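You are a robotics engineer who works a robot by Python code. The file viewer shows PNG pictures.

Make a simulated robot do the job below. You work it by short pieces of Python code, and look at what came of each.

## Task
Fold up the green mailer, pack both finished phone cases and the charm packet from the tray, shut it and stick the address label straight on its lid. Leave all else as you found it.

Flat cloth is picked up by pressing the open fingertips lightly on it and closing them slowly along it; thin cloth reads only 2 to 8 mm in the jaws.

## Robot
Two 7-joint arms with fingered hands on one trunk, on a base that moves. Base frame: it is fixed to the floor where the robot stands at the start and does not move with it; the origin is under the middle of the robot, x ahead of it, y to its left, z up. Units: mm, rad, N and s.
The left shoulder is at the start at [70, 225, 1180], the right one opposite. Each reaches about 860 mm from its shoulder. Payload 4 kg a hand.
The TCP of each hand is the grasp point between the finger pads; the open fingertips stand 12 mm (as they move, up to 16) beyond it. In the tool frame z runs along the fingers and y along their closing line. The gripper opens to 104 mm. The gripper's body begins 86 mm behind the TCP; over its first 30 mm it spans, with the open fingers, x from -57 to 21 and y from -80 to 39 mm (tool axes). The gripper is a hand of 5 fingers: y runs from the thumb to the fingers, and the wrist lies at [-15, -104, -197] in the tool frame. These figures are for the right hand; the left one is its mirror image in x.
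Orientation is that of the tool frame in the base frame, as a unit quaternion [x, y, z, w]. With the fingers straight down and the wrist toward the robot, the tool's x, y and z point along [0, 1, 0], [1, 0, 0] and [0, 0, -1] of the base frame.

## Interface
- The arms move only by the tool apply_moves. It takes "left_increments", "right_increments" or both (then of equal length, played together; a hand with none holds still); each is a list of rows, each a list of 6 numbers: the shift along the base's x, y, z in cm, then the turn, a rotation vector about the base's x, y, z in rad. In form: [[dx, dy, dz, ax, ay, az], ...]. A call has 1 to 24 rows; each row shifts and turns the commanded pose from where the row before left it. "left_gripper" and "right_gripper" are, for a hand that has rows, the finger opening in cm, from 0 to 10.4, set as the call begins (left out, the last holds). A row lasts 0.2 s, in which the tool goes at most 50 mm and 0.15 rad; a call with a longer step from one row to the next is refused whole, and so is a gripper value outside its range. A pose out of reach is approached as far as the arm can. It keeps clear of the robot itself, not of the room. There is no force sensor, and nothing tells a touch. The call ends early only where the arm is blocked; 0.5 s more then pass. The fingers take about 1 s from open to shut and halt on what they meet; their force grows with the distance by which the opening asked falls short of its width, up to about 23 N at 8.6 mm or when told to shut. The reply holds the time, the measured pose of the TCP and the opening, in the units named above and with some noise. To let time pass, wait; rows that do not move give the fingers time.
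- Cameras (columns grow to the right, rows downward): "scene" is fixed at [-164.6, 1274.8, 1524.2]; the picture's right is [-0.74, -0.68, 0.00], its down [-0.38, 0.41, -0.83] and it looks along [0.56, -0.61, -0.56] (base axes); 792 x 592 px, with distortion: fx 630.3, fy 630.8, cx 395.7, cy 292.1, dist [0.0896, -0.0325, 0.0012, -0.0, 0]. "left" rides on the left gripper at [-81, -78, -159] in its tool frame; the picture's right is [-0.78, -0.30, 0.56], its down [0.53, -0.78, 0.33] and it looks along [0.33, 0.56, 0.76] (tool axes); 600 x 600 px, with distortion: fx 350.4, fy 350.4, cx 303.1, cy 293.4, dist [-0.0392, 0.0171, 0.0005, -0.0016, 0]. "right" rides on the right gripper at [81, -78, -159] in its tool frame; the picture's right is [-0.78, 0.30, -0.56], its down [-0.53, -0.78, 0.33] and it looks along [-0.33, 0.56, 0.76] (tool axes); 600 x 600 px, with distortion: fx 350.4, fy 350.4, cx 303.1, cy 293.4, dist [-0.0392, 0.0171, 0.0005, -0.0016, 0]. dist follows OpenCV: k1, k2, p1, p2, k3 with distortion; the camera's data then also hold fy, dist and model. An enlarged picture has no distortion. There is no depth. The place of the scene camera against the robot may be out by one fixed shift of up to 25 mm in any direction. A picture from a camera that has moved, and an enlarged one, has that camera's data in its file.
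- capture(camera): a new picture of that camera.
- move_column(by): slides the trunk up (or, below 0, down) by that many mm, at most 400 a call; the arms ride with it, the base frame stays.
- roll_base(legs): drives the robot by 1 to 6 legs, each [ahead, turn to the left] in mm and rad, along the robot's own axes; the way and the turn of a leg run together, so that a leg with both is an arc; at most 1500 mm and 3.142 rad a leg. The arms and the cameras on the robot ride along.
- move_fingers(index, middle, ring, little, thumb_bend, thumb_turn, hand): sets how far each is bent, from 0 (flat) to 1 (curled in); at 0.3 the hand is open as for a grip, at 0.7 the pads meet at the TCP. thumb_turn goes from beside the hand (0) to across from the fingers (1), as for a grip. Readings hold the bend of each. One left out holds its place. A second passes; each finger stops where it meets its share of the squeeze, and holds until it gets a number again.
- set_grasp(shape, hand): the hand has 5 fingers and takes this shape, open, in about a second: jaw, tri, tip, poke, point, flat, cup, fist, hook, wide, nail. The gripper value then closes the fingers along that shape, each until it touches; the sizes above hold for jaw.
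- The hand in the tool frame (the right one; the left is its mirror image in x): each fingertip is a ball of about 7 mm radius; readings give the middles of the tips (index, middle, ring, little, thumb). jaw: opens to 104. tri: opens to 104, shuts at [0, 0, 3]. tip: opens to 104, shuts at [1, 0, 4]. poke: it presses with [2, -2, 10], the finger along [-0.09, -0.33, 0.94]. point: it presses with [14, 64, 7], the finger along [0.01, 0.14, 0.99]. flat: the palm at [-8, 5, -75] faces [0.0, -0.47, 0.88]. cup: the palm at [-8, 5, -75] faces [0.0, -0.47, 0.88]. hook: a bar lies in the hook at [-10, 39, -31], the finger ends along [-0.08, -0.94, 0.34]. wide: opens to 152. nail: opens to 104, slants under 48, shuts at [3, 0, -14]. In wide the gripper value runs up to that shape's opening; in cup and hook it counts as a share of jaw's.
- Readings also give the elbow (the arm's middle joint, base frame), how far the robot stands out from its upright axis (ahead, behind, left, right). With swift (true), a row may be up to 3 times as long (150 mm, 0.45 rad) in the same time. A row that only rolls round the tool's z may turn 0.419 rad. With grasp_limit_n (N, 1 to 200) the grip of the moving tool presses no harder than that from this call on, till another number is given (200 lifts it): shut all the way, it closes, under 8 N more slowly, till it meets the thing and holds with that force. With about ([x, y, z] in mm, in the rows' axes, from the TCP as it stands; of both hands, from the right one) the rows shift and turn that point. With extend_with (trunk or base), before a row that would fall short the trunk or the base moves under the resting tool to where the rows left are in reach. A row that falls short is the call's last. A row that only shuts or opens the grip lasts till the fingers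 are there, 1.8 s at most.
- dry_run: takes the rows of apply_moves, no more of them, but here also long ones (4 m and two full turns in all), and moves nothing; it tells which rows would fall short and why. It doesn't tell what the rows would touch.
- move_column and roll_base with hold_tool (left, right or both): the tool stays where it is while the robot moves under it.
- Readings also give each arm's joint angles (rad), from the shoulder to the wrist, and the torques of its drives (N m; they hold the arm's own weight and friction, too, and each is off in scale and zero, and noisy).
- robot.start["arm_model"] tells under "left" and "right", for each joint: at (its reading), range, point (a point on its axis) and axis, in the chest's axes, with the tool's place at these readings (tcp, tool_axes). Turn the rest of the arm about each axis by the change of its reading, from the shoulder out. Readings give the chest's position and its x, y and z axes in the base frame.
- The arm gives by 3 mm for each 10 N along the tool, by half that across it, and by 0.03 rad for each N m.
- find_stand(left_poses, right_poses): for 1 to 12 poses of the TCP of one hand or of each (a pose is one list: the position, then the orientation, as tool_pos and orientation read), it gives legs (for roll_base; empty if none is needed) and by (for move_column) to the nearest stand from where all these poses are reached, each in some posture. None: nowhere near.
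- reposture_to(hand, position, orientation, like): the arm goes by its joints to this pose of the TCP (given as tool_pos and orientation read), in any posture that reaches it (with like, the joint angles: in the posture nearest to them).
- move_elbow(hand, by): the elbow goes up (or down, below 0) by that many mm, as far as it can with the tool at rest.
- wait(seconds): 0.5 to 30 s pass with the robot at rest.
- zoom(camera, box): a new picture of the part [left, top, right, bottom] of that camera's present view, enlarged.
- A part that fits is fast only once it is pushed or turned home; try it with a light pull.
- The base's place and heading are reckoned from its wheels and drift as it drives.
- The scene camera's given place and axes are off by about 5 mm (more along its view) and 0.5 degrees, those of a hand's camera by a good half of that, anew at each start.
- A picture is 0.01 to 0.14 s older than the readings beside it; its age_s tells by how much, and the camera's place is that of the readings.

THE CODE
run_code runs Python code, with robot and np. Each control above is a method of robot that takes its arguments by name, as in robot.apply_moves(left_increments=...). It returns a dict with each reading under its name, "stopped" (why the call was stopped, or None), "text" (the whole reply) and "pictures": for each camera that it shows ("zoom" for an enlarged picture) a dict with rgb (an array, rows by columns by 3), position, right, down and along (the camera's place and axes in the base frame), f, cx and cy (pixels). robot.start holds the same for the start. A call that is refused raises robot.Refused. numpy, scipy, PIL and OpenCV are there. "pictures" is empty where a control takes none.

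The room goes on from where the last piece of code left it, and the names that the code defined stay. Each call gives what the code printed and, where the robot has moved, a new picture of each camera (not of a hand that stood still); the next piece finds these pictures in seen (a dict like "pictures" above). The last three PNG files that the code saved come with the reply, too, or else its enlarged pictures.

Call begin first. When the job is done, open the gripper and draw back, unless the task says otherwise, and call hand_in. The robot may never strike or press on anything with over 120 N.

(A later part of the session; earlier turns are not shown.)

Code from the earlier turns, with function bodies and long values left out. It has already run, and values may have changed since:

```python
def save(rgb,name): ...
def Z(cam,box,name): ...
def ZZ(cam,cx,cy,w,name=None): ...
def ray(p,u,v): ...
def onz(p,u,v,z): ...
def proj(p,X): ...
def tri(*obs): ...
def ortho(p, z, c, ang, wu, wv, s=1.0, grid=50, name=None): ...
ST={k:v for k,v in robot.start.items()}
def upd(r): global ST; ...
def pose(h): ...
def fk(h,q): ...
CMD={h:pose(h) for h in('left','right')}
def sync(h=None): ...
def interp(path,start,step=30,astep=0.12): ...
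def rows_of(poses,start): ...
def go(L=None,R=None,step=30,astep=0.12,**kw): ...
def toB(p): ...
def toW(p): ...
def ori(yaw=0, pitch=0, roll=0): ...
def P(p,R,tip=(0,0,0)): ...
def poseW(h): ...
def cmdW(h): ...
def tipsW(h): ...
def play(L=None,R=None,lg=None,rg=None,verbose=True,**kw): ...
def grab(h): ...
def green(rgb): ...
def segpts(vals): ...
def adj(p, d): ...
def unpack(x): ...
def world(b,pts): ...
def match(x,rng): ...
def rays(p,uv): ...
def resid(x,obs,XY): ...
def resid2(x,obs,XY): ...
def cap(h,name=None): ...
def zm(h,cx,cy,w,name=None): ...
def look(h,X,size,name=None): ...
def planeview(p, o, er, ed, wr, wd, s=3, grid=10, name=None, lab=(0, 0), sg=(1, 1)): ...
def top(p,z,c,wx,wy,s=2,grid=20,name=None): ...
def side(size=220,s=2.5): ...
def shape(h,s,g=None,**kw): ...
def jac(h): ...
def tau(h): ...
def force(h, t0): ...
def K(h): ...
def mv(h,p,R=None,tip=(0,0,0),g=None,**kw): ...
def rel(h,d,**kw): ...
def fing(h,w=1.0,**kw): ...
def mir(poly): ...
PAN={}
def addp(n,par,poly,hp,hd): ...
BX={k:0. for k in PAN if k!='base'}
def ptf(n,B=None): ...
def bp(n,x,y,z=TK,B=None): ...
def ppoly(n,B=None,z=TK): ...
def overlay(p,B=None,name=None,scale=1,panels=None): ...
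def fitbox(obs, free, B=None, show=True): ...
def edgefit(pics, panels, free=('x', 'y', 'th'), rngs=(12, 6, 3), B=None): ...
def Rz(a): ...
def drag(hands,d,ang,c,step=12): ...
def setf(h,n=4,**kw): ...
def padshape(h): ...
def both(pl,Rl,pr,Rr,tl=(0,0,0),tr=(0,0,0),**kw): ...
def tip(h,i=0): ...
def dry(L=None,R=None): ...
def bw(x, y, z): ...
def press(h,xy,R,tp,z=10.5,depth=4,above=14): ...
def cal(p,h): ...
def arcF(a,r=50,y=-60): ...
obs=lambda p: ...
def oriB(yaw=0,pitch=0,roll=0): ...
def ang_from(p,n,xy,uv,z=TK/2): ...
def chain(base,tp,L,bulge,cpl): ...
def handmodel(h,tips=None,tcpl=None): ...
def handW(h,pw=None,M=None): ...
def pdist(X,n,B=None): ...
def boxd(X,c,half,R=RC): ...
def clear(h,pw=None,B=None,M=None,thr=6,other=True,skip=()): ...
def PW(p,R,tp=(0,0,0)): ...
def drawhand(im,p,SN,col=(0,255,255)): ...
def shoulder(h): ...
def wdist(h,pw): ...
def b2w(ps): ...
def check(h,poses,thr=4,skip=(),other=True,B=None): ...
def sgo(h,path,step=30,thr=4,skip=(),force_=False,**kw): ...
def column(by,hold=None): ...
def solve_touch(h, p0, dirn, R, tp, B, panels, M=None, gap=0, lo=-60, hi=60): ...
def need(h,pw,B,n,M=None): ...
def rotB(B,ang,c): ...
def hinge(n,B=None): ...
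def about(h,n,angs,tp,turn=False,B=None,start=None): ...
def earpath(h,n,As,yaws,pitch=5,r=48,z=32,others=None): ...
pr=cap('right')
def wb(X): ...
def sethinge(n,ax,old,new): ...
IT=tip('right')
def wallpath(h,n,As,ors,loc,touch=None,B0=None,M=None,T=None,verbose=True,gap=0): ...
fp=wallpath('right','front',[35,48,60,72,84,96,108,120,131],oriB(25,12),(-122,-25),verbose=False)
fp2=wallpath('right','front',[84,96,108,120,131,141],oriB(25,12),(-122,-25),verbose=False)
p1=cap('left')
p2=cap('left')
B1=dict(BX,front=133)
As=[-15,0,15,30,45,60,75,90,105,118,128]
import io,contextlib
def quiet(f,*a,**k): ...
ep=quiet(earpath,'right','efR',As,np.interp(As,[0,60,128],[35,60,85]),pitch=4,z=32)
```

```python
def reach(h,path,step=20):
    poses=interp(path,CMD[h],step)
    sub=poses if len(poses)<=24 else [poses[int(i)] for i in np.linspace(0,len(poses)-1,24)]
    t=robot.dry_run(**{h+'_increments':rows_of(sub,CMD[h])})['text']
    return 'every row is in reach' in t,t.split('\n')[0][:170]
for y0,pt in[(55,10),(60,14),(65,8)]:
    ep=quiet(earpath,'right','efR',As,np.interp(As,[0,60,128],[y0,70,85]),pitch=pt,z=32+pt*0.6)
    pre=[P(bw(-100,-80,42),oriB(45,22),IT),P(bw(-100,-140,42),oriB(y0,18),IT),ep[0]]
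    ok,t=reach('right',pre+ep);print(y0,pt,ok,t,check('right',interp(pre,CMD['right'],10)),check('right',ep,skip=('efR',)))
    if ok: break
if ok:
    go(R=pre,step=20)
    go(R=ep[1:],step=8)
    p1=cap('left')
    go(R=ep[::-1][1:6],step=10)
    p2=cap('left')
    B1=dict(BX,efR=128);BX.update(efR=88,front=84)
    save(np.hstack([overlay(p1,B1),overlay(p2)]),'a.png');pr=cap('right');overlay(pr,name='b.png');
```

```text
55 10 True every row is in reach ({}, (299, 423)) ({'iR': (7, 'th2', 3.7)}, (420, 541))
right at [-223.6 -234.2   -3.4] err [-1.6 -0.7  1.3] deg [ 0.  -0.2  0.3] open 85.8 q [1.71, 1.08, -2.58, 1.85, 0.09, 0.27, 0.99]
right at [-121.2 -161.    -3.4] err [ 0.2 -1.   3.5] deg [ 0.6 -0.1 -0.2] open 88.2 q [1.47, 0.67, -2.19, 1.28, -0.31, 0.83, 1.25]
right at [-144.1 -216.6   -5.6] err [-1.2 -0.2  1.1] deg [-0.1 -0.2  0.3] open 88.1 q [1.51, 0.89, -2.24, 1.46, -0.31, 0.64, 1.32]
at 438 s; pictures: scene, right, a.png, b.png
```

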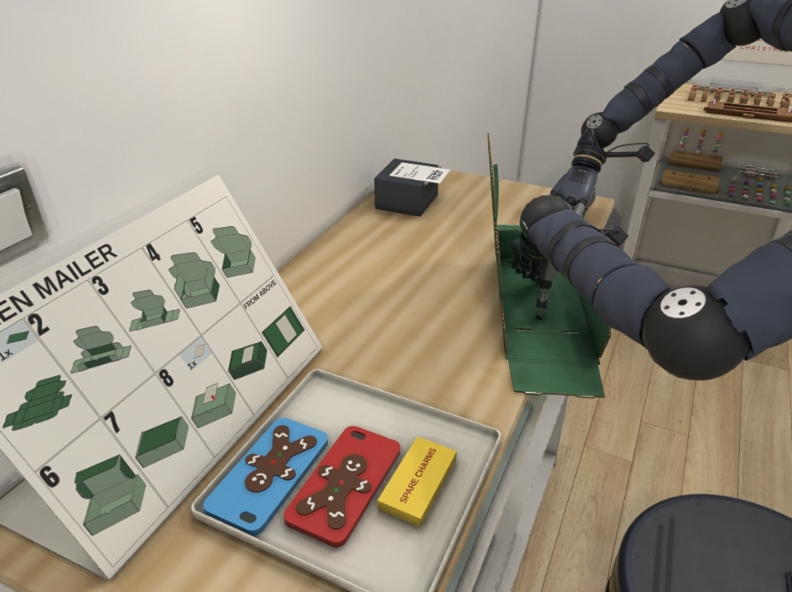

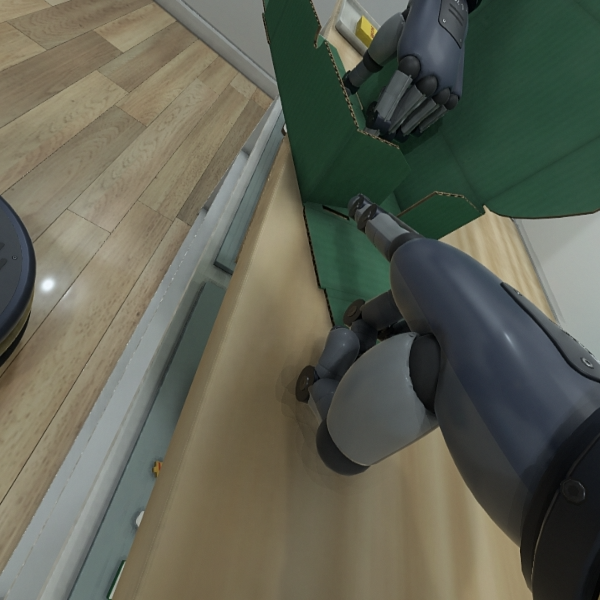

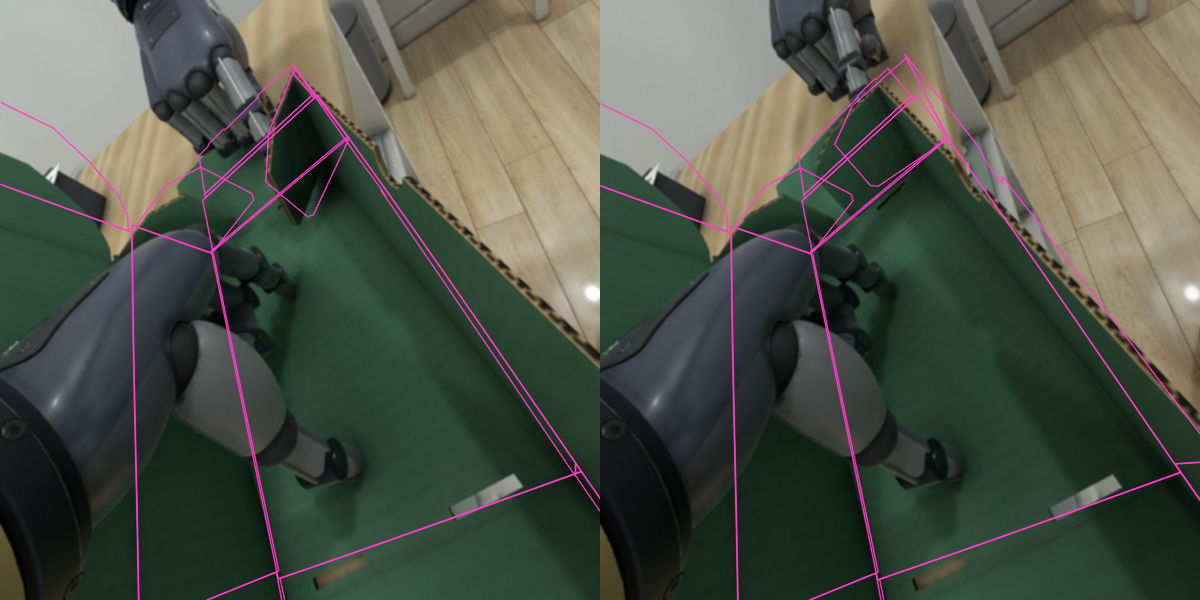

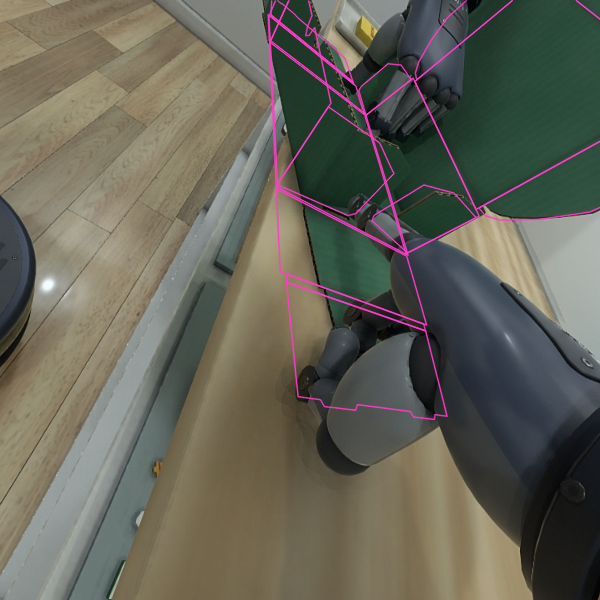

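```python
BX.update(th=15,x=-126,y=24)
rel('right',[0,-30,20]);sgo('right',[P([-90,-200,120],ori(70,-5))],skip=tuple(PAN))
pr=cap('right');pl=cap('left');ps=cap('scene')
edgefit([ps,pl,pr],['lid','tuck','back','ebL','flL','sR','iR','iL','sL'],free=('x','y','th','back'),rngs=(15,8,4,3))
zl=look('left',bw(0,-110,30),220);zr=look('right',bw(0,-110,30),220)
save(np.hstack([overlay(zl,panels=['ebR','efR','base','front']),overlay(zr,panels=['ebR','efR','base','front'])]),'a.png')
```

```text
right at [-144.5 -246.9   15.2] err [-1.6 -0.5  1.9] deg [-0.1 -0.2  0.3] open 88.1 q [1.51, 0.96, -2.18, 1.45, -0.39, 0.72, 1.36]
right at [ -91.3 -200.7  121.7] err [-1.3 -0.7  1.7] deg [0.1 0.  0. ] open 88.1 q [1.84, 0.81, -2.2, 1.57, -0.89, 0.73, 2.23]
{'x': -117.4, 'y': 28.1, 'th': 15.2, 'back': 77.2} n 53 rms 0.35
at 448 s; pictures: scene, right, a.png
```

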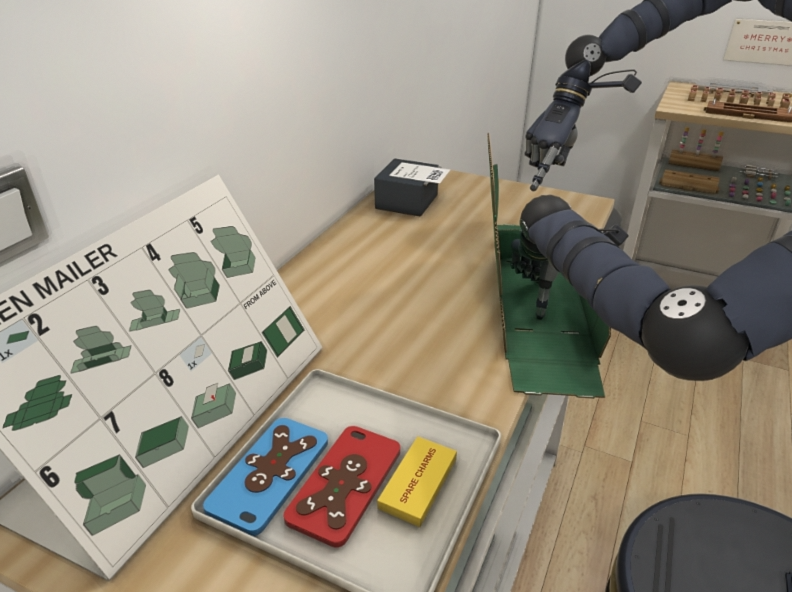

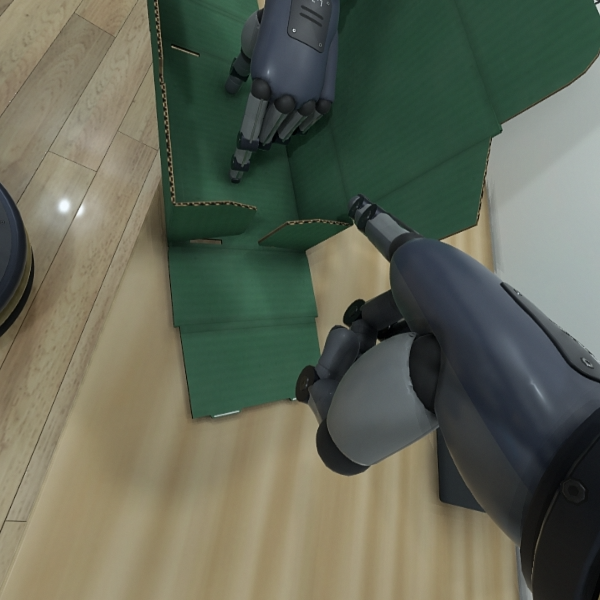

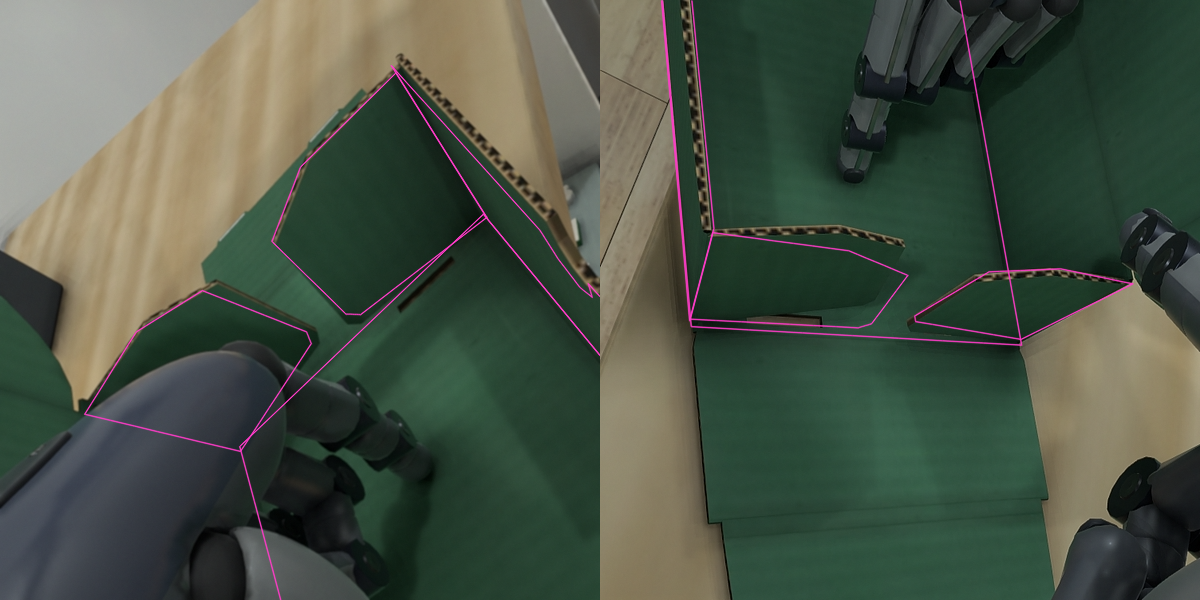

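```python
BX.update(front=82,efR=96,ebR=87)
rel('left',[0,0,25],step=10)
sgo('left',[P(bw(5,30,100),oriB(-90,0)),P(bw(-10,230,110),oriB(-80,0))])
shape('left','poke');setf('left',n=5,index=0)
shape('right','jaw',104)
sgo('right',[P(bw(-15,-60,110),oriB(90,0)),P(bw(-15,-18,100),oriB(90,0)),P(bw(-15,-18,30),oriB(90,0))])
press('right',bw(-15,-18,0),oriB(90,0),(0,0,0),z=14.5,depth=11);print([wb(t) for t in tipsW('right')])
pr=cap('right');pl=cap('left');ps=cap('scene')
edgefit([ps,pl,pr],['lid','tuck','back','ebL','flL','sR','iR','iL','sL'],free=('x','y','th','back'),rngs=(6,4,3))
print(clear('right',None,dict(BX,efL=130,ebL=130),thr=15,other=False,skip=('base','table')))
IL=tip('left')
As=[-15,0,15,30,45,60,75,90,105,116,124]
epb=earpath('left','ebL',As,-np.interp(As,[0,60,128],[80,70,55]),pitch=3)
```

```text
left at [-117.9   45.2   30.5] err [1.3 0.3 0. ] deg [-0.2 -0.1 -0.1] open 98.1 q [0.97, 0.58, -1.26, 1.62, 1.36, -0.96, -0.48]
left at [-186.6  248.3  111.4] err [0.7 0.9 1.4] deg [-0.2  0.1 -0.3] open 101.6 q [0.86, 1.3, -1.08, 2.1, 1.57, -0.88, -0.41]
left [0.01, 0.93, 0.95, 0.96, 1.0, 1.0] [[-12.2, 96.2, -24.6], [9.3, -4.0, -47.4], [25.4, -7.0, -54.8], [37.6, -8.0, -61.2], [-6.3, -4.3, -40.9]]
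right at [-128.2    6.5   32. ] err [-1.  -0.3  2. ] deg [-0.1  0.1  0.2] open 98.9 q [1.49, 0.34, -2.0, 1.35, -0.83, 0.79, 1.83]
press right [-149.5   63.8   11. ] [ 2.2 -0.  12.2]
[array([-21.5,  42.9,  11. ]), array([-4.5, 42.7, 11.4]), array([10.6, 43.4, 13.4]), array([26.6, 41. , 33.3]), array([-15.1, -74.3,   8.9])]
{'x': -118.2, 'y': 27.5, 'th': 15.0, 'back': 80.4} n 52 rms 0.58
{}
-15 [-56.4 200.6  27.1] ('ebL', 'idx2') 498 {}
0 [-73.2 202.6  29.8] ('ebL', 'idx2') 483 {}
15 [-89.2 199.4  32.5] ('ebL', 'idx2') 459 {}
30 [-101.6  192.9   34.8] ('ebL', 'idx3') 437 {}
45 [-110.9  184.4   36.7] ('ebL', 'idx3') 418 {}
60 [-117.7  173.8   38.3] ('ebL', 'idx3') 401 {}
75 [-121.5  161.7   39.4] ('ebL', 'idx3') 384 {}
90 [-122.1  149.    40.1] ('ebL', 'idx3') 371 {}
105 [-119.4  136.5   40.2] ('ebL', 'idx3') 362 {}
116 [-115.4  128.    39.9] ('ebL', 'idx3') 358 {}
124 [-111.6  122.4   39.5] ('ebL', 'idx3') 356 {}
at 470 s; pictures: scene, right, left
```

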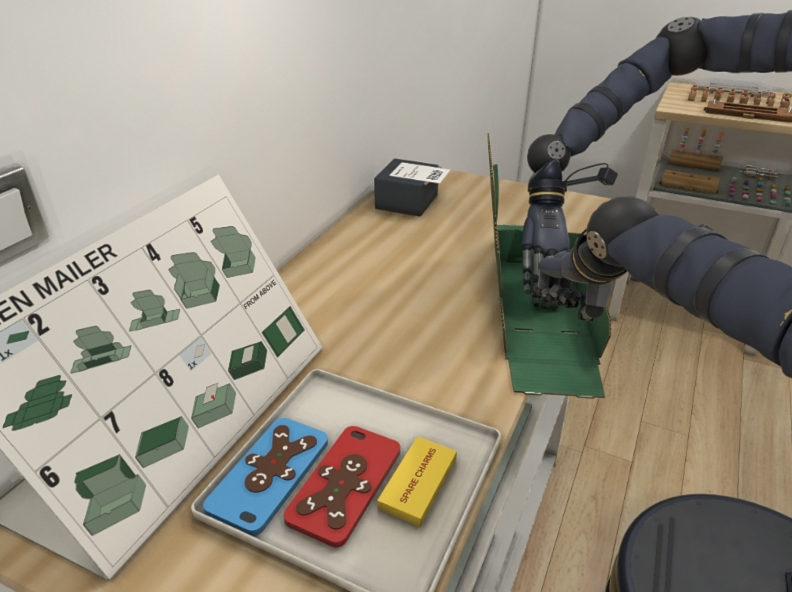

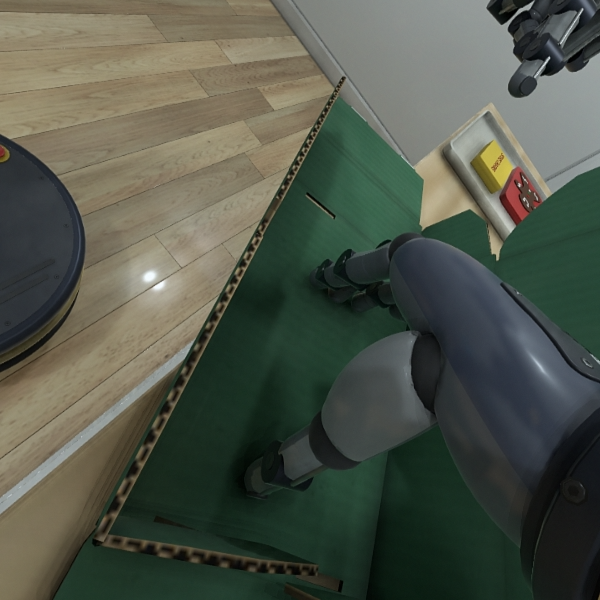

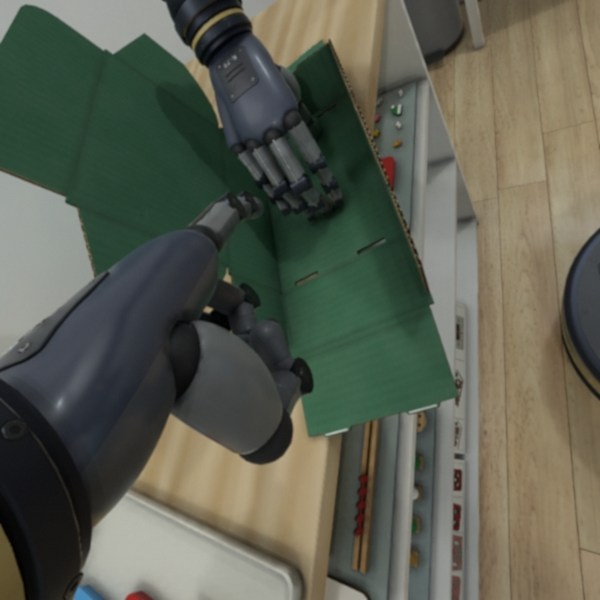

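```python
sgo('left',[P(bw(60,200,100),oriB(-80,3),IL),P(bw(105,195,45),oriB(-80,3),IL),epb[0]],step=25)
ok,t=reach('left',epb[1:]);print(ok,t)
if ok:
    go(L=epb[1:],step=8)
    p1=cap('right')
    go(L=epb[::-1][1:6],step=10)
    p2=cap('right')
    B1=dict(BX,ebL=124);BX.update(ebL=86)
    ps=look('scene',bw(20,110,30),250);pl=cap('left')
    save(np.hstack([overlay(p1,B1,panels=['ebL','base']),overlay(p2,panels=['ebL','base']),overlay(pl,panels=['ebL','base'])]),'a.png')
    As2=[-15,0,15,30,45,60,75,90,105,116,123]
    epf=earpath('left','efL',As2,-np.interp(As2,[0,60,128],[45,65,85]),pitch=3)
```

```text
left at [-82.5 292.8  -1.7] err [2.9 1.1 0.8] deg [ 0.1 -0.  -0.1] open 85.7 q [0.8, 1.03, -1.13, 1.48, 1.79, -0.81, -0.96]
True every row is in reach
left at [-174.4  193.9   11.5] err [0.8 0.2 1.6] deg [-0.3 -0.4 -0.2] open 81.5 q [0.59, 1.07, -1.12, 2.09, 0.7, -0.74, 0.44]
left at [-161.4  258.1    9.6] err [ 0.7 -0.3  0.9] deg [-0.1  0.1 -0.1] open 86.3 q [0.75, 1.22, -1.25, 1.91, 1.38, -0.56, -0.34]
-15 [-249.7  151.2   29.3] ('efL', 'idx3') 249 {}
0 [-239.2  158.1   31. ] ('efL', 'idx3') 254 {}
15 [-227.1  162.    32.7] ('efL', 'idx3') 269 {}
30 [-214.5  162.6   34.5] ('efL', 'idx3') 287 {}
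45 [-202.2  159.9   36.1] ('efL', 'idx3') 306 {}
60 [-190.9  154.1   37.4] ('efL', 'idx3') 325 {}
75 [-181.6  145.6   38.3] ('efL', 'idx3') 342 {}
90 [-174.7  134.8   38.9] ('efL', 'idx3') 358 {}
105 [-170.8  122.7   39. ] ('efL', 'idx3') 372 {}
116 [-169.9  113.4   38.7] ('efL', 'idx3') 381 {}
123 [-170.4  107.5   38.5] ('efL', 'idx3') 386 {}
at 486 s; pictures: scene, right, left, a.png
```

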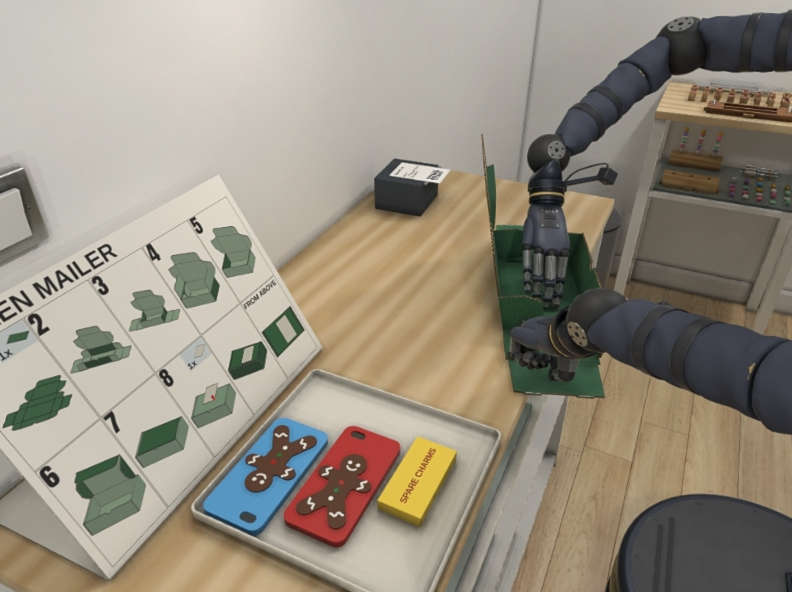

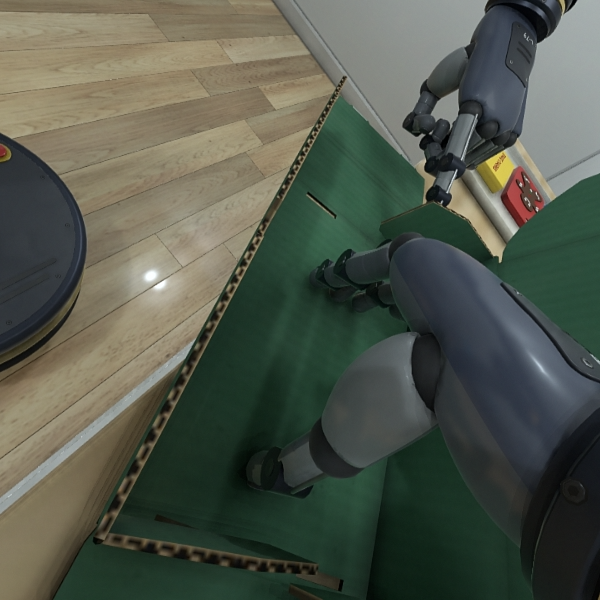

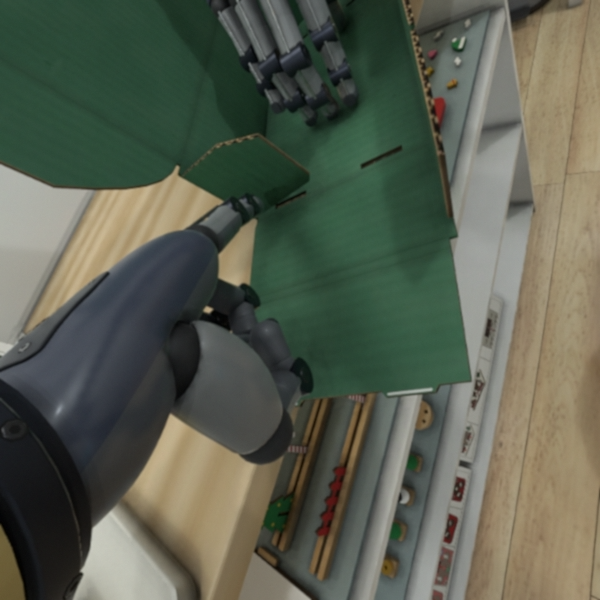

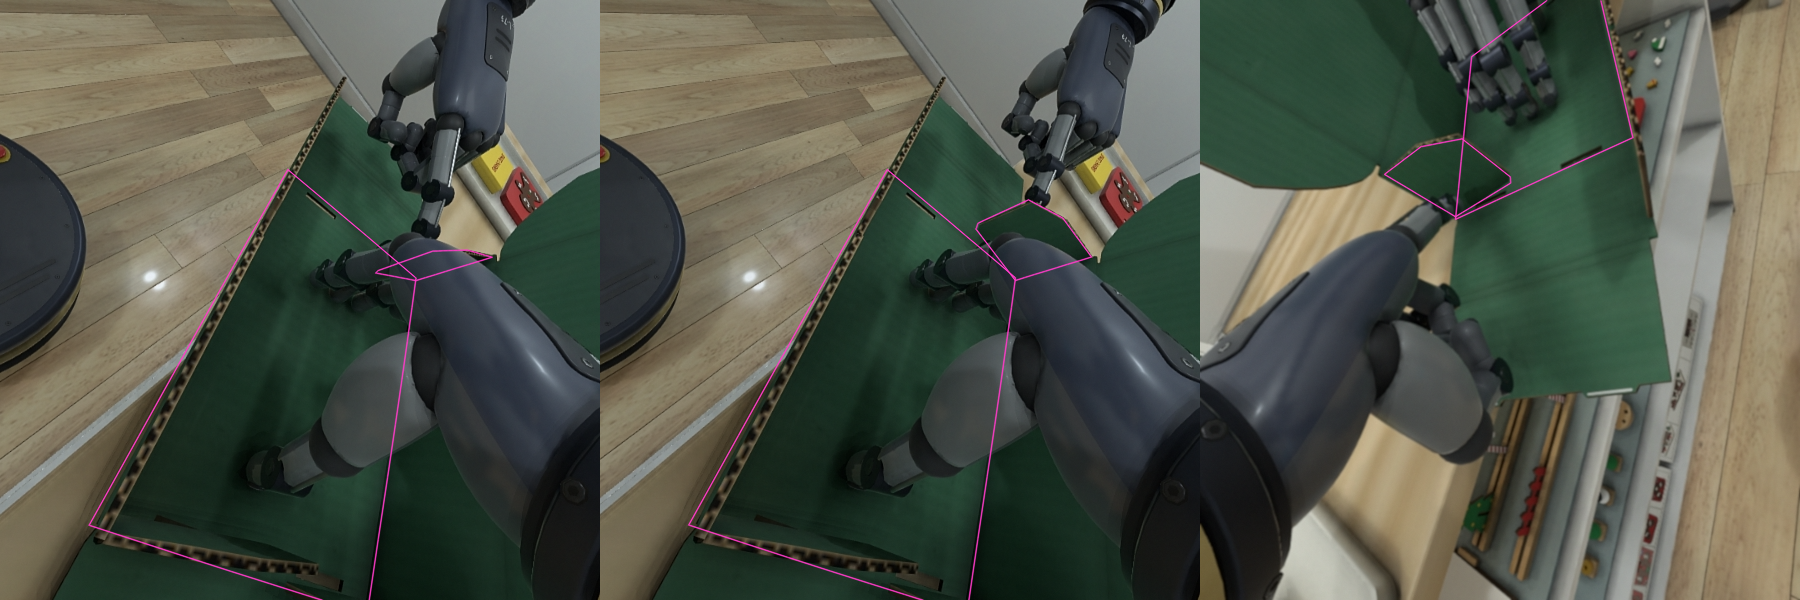

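```python
BX.update(ebL=88,back=76)
epf=quiet(earpath,'left','efL',As2,-np.interp(As2,[0,60,128],[58,70,85]),pitch=5,z=32)
pre=[P(bw(10,205,42),oriB(-70,5),IL),P(bw(-60,205,40),oriB(-65,5),IL),P(bw(-100,195,32),oriB(-60,5),IL),epf[0]]
ok,t=reach('left',pre+epf);print(ok,t,check('left',interp(pre,CMD['left'],10)),check('left',epf,skip=('efL',)))
if ok:
    go(L=pre,step=20)
    go(L=epf[1:],step=8)
    p1=cap('right')
    go(L=epf[::-1][1:6],step=10)
    p2=cap('right')
    B1=dict(BX,efL=123);BX.update(efL=88)
    pl=cap('left')
    save(np.hstack([overlay(p1,B1,panels=['efL','base']),overlay(p2,panels=['efL','base']),overlay(pl,panels=['efL','ebL','base'])]),'a.png')
```

```text
True every row is in reach ({}, (277, 398)) ({}, (277, 391))
left at [-311.2  223.6   -5. ] err [-1.  -0.7 -0.3] deg [-0.1  0.2 -0.1] open 86.3 q [0.34, 1.38, -1.28, 2.37, 0.09, -0.55, 0.9]
left at [-192.2  200.5    4.2] err [ 0.4  1.  -0.3] deg [-0.1 -0.   0. ] open 88.1 q [0.95, 1.14, -1.52, 1.95, 1.47, -0.5, -0.51]
left at [-233.7  238.1    3.7] err [1.  0.  0.3] deg [ 0.  -0.2  0.1] open 86.1 q [0.78, 1.33, -1.48, 2.14, 0.96, -0.39, 0.07]
at 500 s; pictures: scene, left, a.png
```

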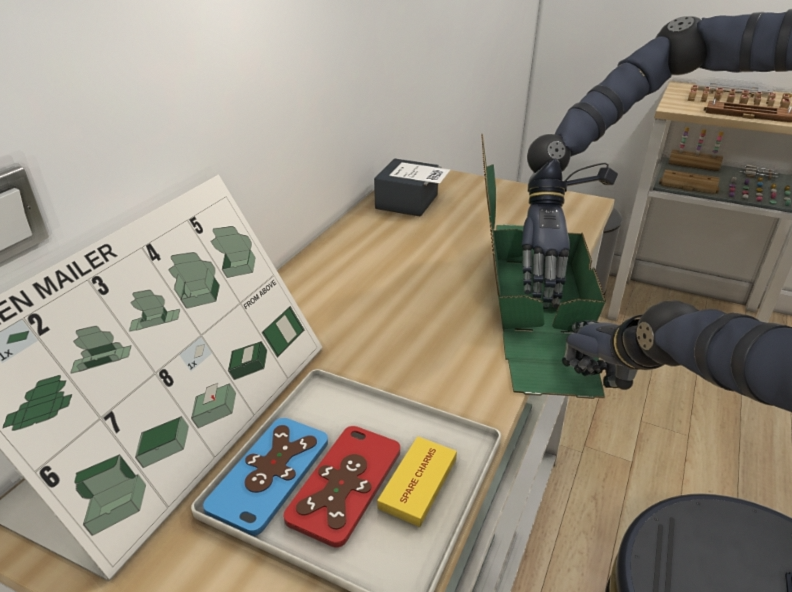

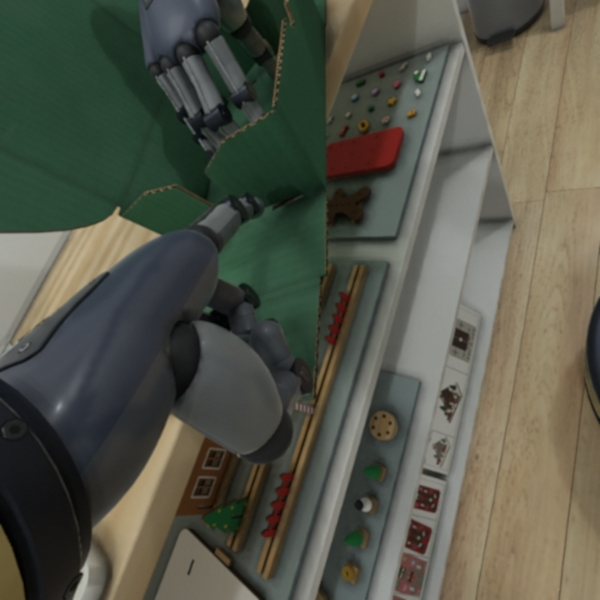

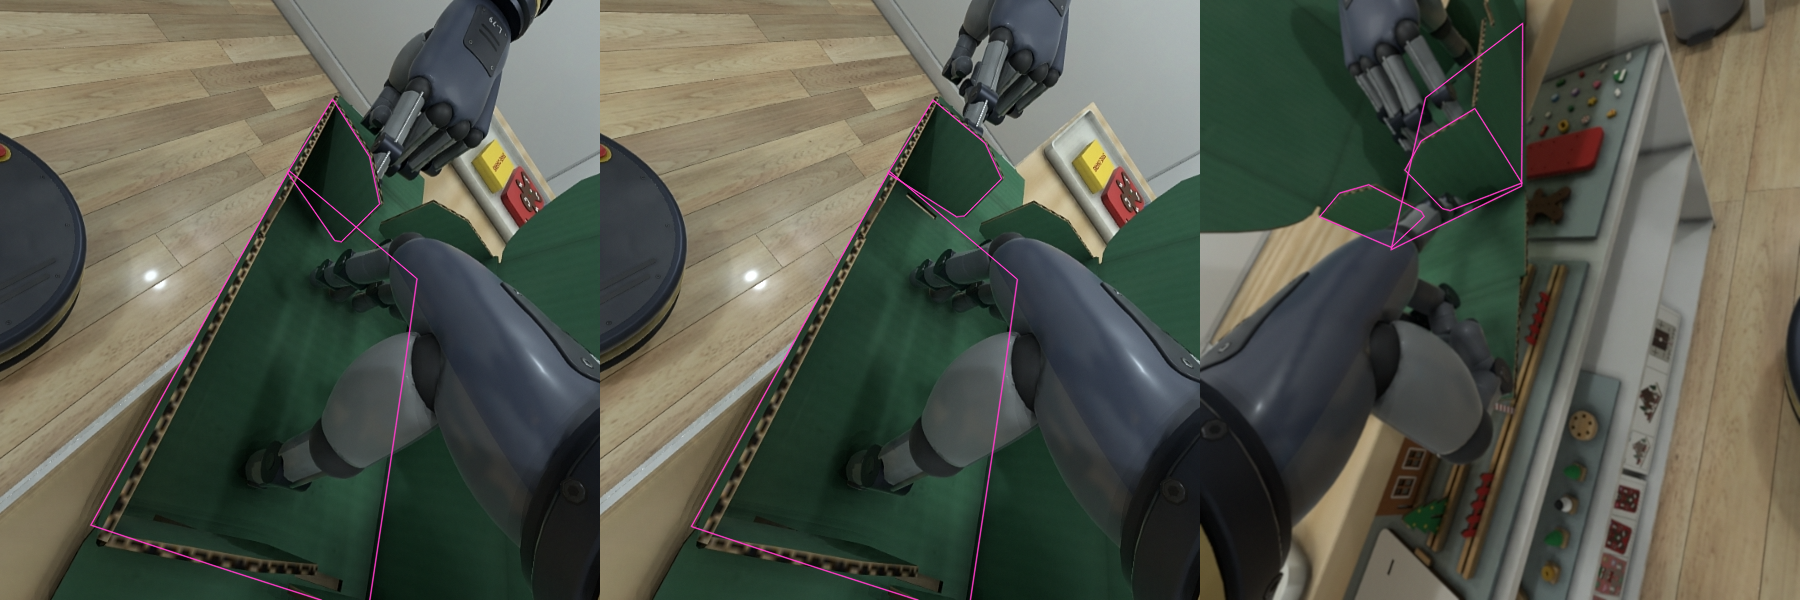

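```python
BX.update(front=81,efL=89,back=76)
def nudge(h,n,a0,a1,R,loc,pre,step=5):
    pth=wallpath(h,n,list(np.arange(a0,a1-1,4))+[a1],R,loc,verbose=False)
    sgo(h,pre+[pth[0]],step=22)
    print(check(h,pth,skip=(n,),B=dict(BX,**{n:a1})))
    go(**{K(h):pth[1:]},step=step,verbose=False);go(**{K(h):pth[::-1][1:]},step=8,verbose=False);BX[n]=a1
nudge('left','front',68,89,oriB(-55,8),(-120,85),[P(bw(-60,160,45),oriB(-65,5),IL),P(bw(-105,140,45),oriB(-55,8),IL)])
nudge('left','back',64,88,oriB(-100,3),(120,88),[P(bw(-100,150,45),oriB(-55,8),IL),P(bw(0,185,45),oriB(-80,3),IL),P(bw(110,175,42),oriB(-100,3),IL)])
sgo('left',[P(bw(110,175,42),oriB(-100,3),IL),P(bw(60,215,90),oriB(-85,-5),IL)])
pr=cap('right');pl=cap('left');ps=look('scene',bw(0,0,80),420)
edgefit([ps,pl,pr],['lid','tuck','back','flL','sR','iR','iL','sL'],free=('x','y','th','back'),rngs=(10,5,3))
save(np.hstack([overlay(pr),overlay(pl)]),'a.png');overlay(ps,name='b.png');
```

```text
left at [-295.7  153.2    8.8] err [1.2 0.4 0.8] deg [ 0.1  0.1 -0. ] open 86.1 q [0.44, 1.13, -1.34, 2.41, 0.02, -0.83, 0.97]
({}, (265, 270))
left at [-36.5 234.7  13.3] err [ 1.2 -0.2  1. ] deg [-0.2  0.2 -0.3] open 86.2 q [1.11, 0.78, -1.41, 1.15, 2.05, -1.03, -1.34]
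({'lid': (6, 'idx2', 2.5), 'flL': (6, 'idx2', 3.0)}, (532, 557))
left at [-139.1  347.4   74.8] err [-1.   0.5  0.9] deg [-0.1 -0.4  0. ] open 85.9 q [1.16, 1.29, -1.44, 1.72, 1.87, -0.93, -0.92]
{'x': -118.6, 'y': 30.1, 'th': 15.1, 'back': 87.5} n 59 rms 0.28
at 522 s; pictures: scene, left, a.png, b.png
```

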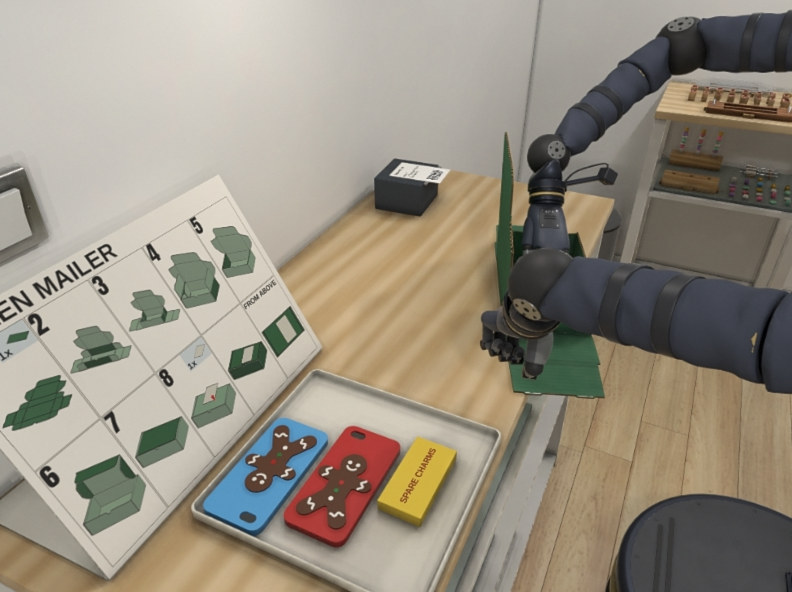

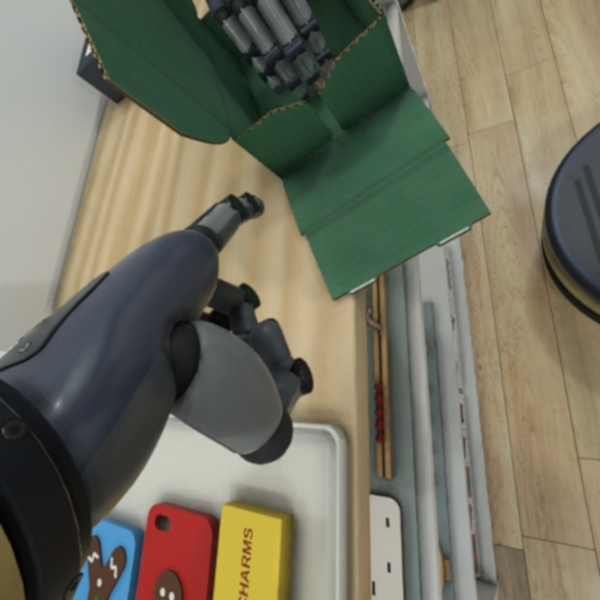

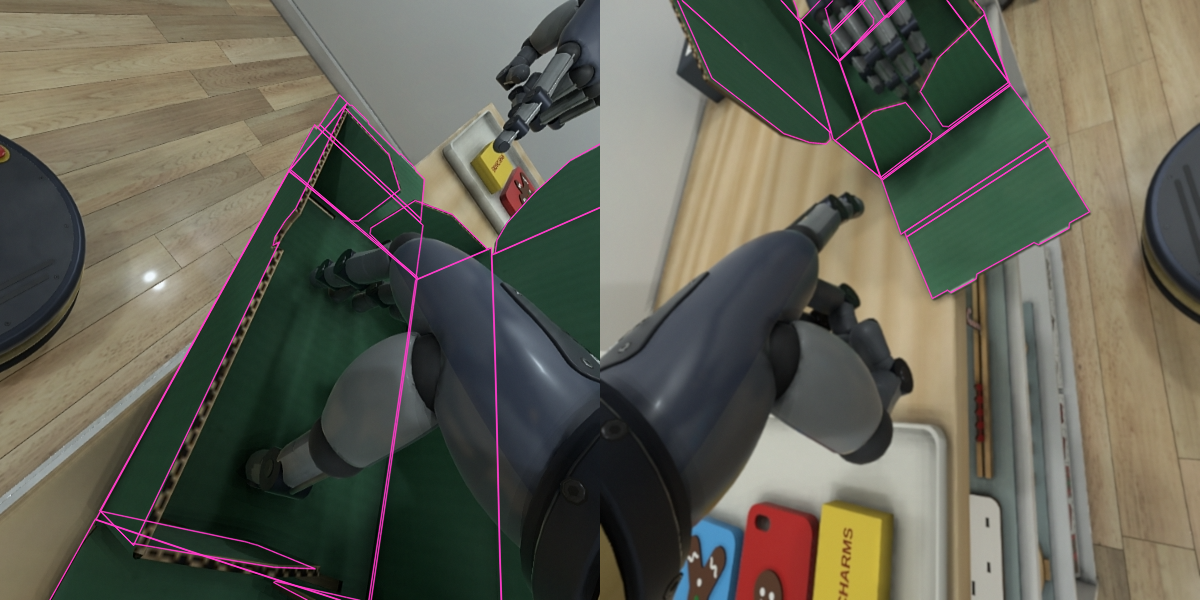

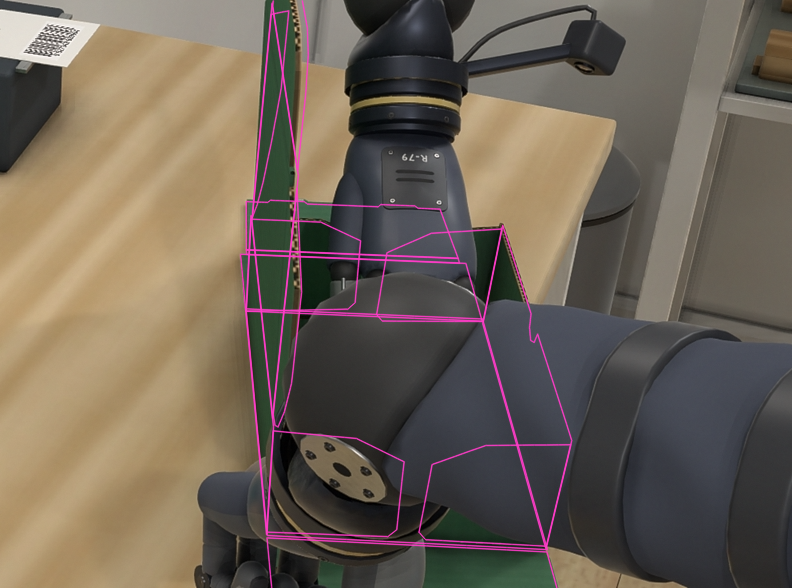

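```python
BX.update(back=87.5,y=29.3)
p,R=cmdW('right');mv('right',p+[0,0,22],step=8,verbose=False)
mv('right',bw(-12,-30,26),oriB(90,0),g=52,step=8,verbose=False);upd(robot.wait(seconds=1.0))
print(ST['right_fingertips'],clear('right',PW(bw(-12,-45,14),oriB(90,0)),thr=10,skip=('base','table')))
press('right',bw(-12,-45,0),oriB(90,0),(0,0,0),z=14.5,depth=10,above=10);print([wb(t) for t in tipsW('right')])
M=handmodel('left');sp=[];ST1=[]
for a,s,pt in[(-8,0,32),(0,0,32),(10,3,32),(20,5,32),(32,7,30),(45,10,28),(58,12,25),(70,14,22),(80,16,20),(90,18,18),(90,35,15),(90,52,10),(90,68,3),(90,84,-5),(90,96,-10)]:
    B=dict(BX,sL=a,pL=s/2,iL=s/2);R=oriB(np.interp(a,[0,60],[-72,-85]),pt);R_,t_=ptf('iL',B)
    p0=bp('iL',-25,np.interp(a,[0,60],[232,228]),-8,B)
    p,who=solve_touch('left',p0,R_[:,2],R,IL,B,['iL','sL'],M,lo=-25,hi=25)
    pw=PW(p,R,IL);print(a,s,wb(p),who,round(wdist('left',pw)),clear('left',pw,B,M,thr=8,skip=('iL',)),clear('right',None,B,thr=8,other=False,skip=('base','table')))
    sp.append(P(p,R,IL));ST1.append(B)
```

```text
[[5.3, 33.3, 3.5], [-10.4, 33.1, 4.2], [-27.1, 34.0, -0.1], [-41.6, 35.9, -11.9], [-0.5, -33.4, 3.2]] {}
press right [-133.    14.7   11.5] [-1.9 -2.3 17.8]
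[array([-17.7, -10.3,  11.5]), array([ -2. , -10.5,  10.9]), array([14.7, -9.5, 15.3]), array([29.1, -7.6, 27.2]), array([-11.5, -77. ,  11.6])]
-8 0 [-25.  227.9 -35.3] ('iL', 'idx2') 508 {} {}
0 0 [-25.  232.  -14.4] ('iL', 'idx2') 493 {} {}
10 3 [-25.  231.5  14.3] ('iL', 'idx2') 478 {} {}
20 5 [-25.  225.5  38.8] ('iL', 'idx3') 465 {} {}
32 7 [-25.  214.1  62.3] ('iL', 'idx3') 447 {} {}
45 10 [-25.  195.9  84.6] ('iL', 'idx3') 431 {} {}
58 12 [-25.  173.8 101.2] ('iL', 'idx3') 417 {} {}
70 14 [-25.  150.5 112.2] ('iL', 'idx3') 400 {} {}
80 16 [-25.  129.4 117.4] ('iL', 'idx3') 389 {} {}
90 18 [-25.  107.7 118.5] ('iL', 'idx3') 382 {} {}
90 35 [-25.   95.2 115.6] ('iL', 'idx3') 378 {} {}
90 52 [-25.   84.  109.2] ('iL', 'idx3') 373 {} {}
90 68 [-25.   75.5 100.6] ('iL', 'idx3') 369 {} {}
90 84 [-25.   69.5  89.9] ('iL', 'idx3') 370 {} {}
90 96 [-25.   67.   81.2] ('iL', 'idx3') 373 {} {}
at 529 s; pictures: scene, right
```

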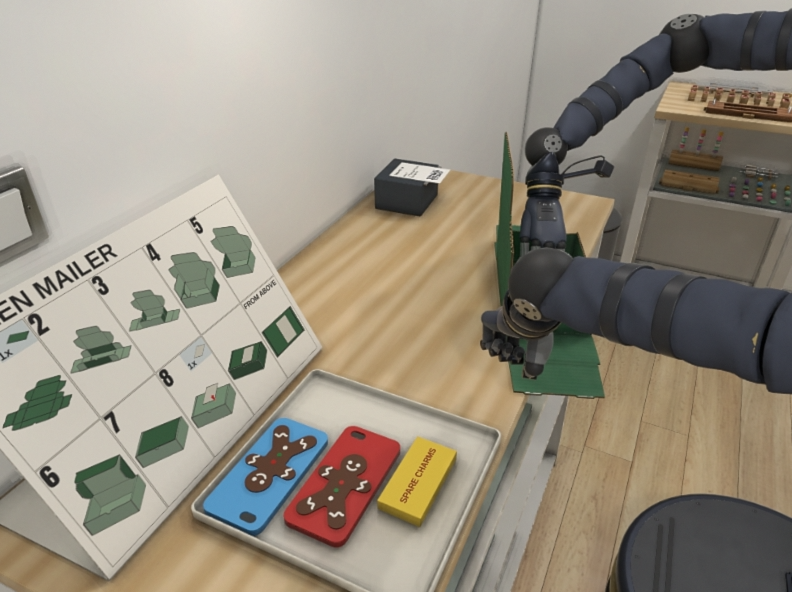

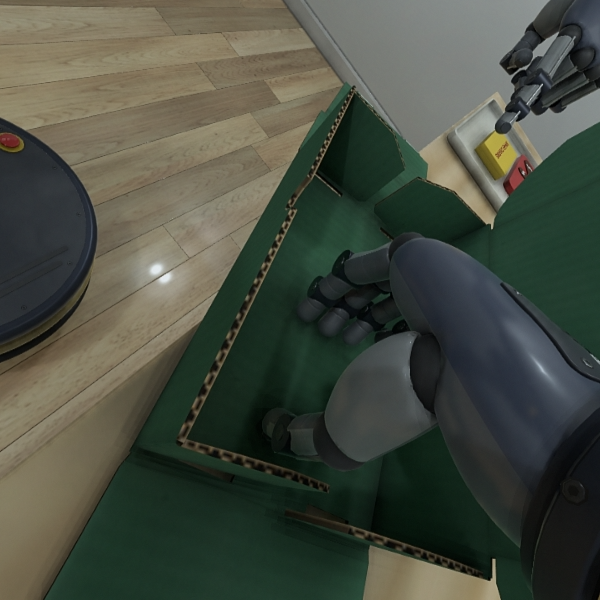

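```python
Rs=oriB(-72,32)
pre=[P(bw(-25,270,70),oriB(-80,10),IL),P(bw(-25,285,10),Rs,IL),P(bw(-25,280,-22),Rs,IL),P(bw(-25,232,-22),Rs,IL)]
ok,t=reach('left',pre+sp[1:]);print(ok,t,check('left',interp(pre,CMD['left'],10)))
if ok:
    go(L=pre,step=20)
    go(L=sp[1:10],step=9)
    BX.update(sL=90,pL=9,iL=9)
    pr=cap('right');pl=cap('left');ps=look('scene',bw(0,60,70),350)
    save(np.hstack([overlay(pr),overlay(pl)]),'a.png')
```

```text
True every row is in reach ({}, (410, 516))
left at [-229.6  311.7  -94.6] err [ 0.6  0.8 -0.8] deg [-0.  -0.1 -0.1] open 85.9 q [-0.33, 0.55, 0.15, 1.49, 1.92, -1.05, -1.74]
left at [-187.2  210.    65.8] err [0.9 0.2 0.4] deg [-0.3 -0.2 -0.1] open 88.7 q [0.02, 0.83, -0.17, 1.99, 1.53, -1.05, -0.87]
at 542 s; pictures: scene, left, a.png
```

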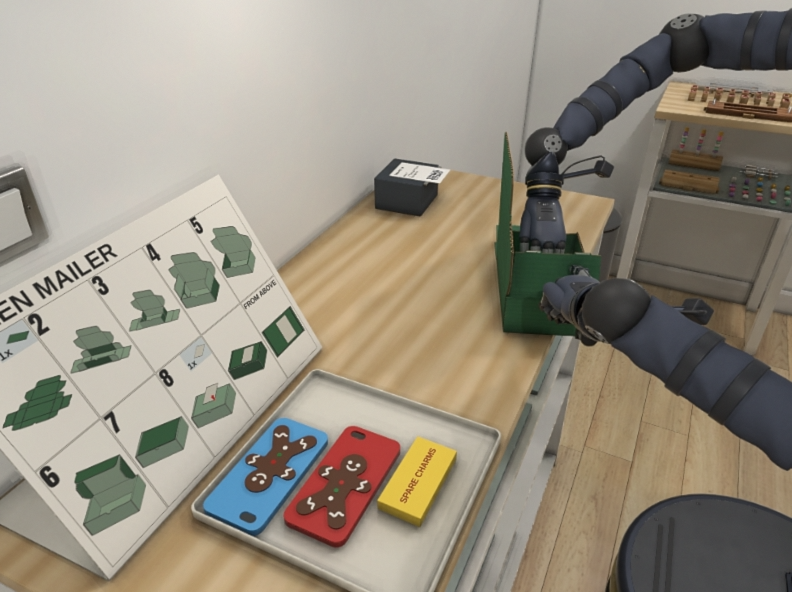

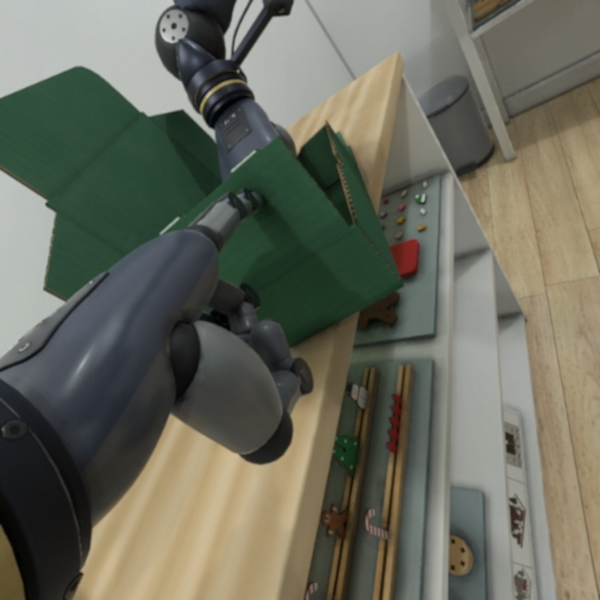

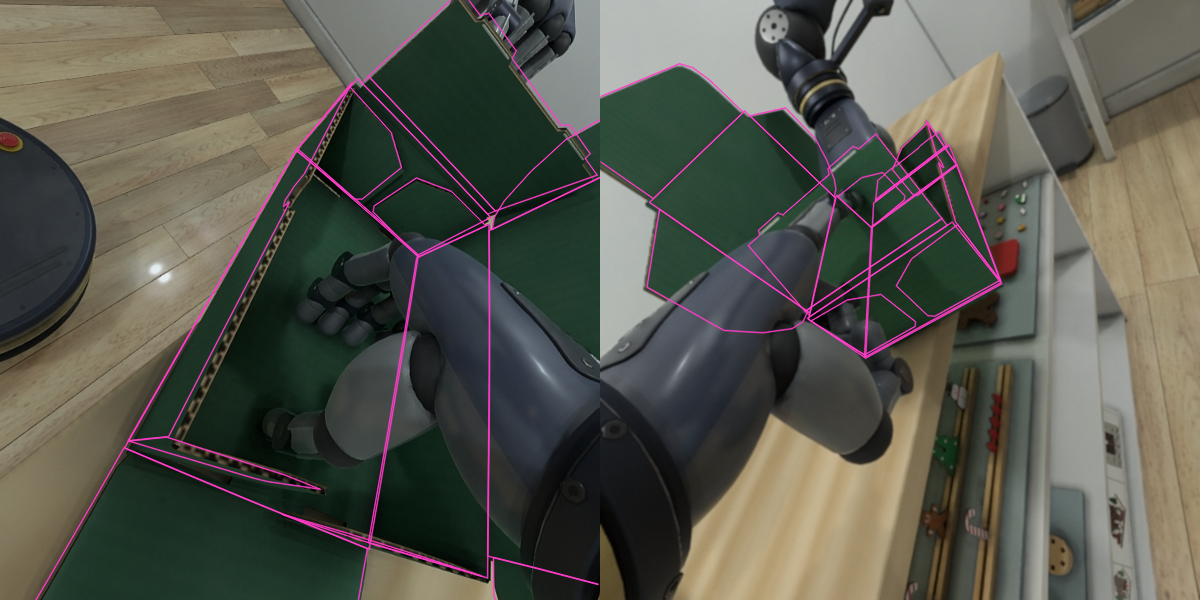

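```python
go(L=sp[10:],step=6)
BX.update(sL=90,pL=48,iL=48)
pr=cap('right');pl=cap('left')
im1=np.hstack([overlay(pr,panels=['sL','iL','pL']),overlay(pl,panels=['sL','iL','pL'])])
go(L=[sp[13],sp[12],sp[11],sp[10],sp[9],sp[8],P(bw(-25,175,130),oriB(-85,15),IL)],step=10)
BX.update(sL=63,pL=36,iL=36)
pr=cap('right');pl=cap('left')
save(np.vstack([im1,np.hstack([overlay(pr,panels=['sL','iL','pL']),overlay(pl,panels=['sL','iL','pL'])])]),'a.png')
```

```text
left at [-180.6  184.5   72.9] err [ 2.1 -0.3 -0.8] deg [-0.3 -0.4 -0. ] open 88.8 q [0.48, 0.73, -0.56, 2.03, 1.1, -1.49, -0.37]
left at [-206.1  276.6   80.9] err [ 0.3 -0.6 -0.4] deg [ 0.  -0.4  0. ] open 86.2 q [-0.14, 1.0, 0.01, 2.0, 1.7, -1.07, -0.96]
at 548 s; pictures: scene, left, a.png
```

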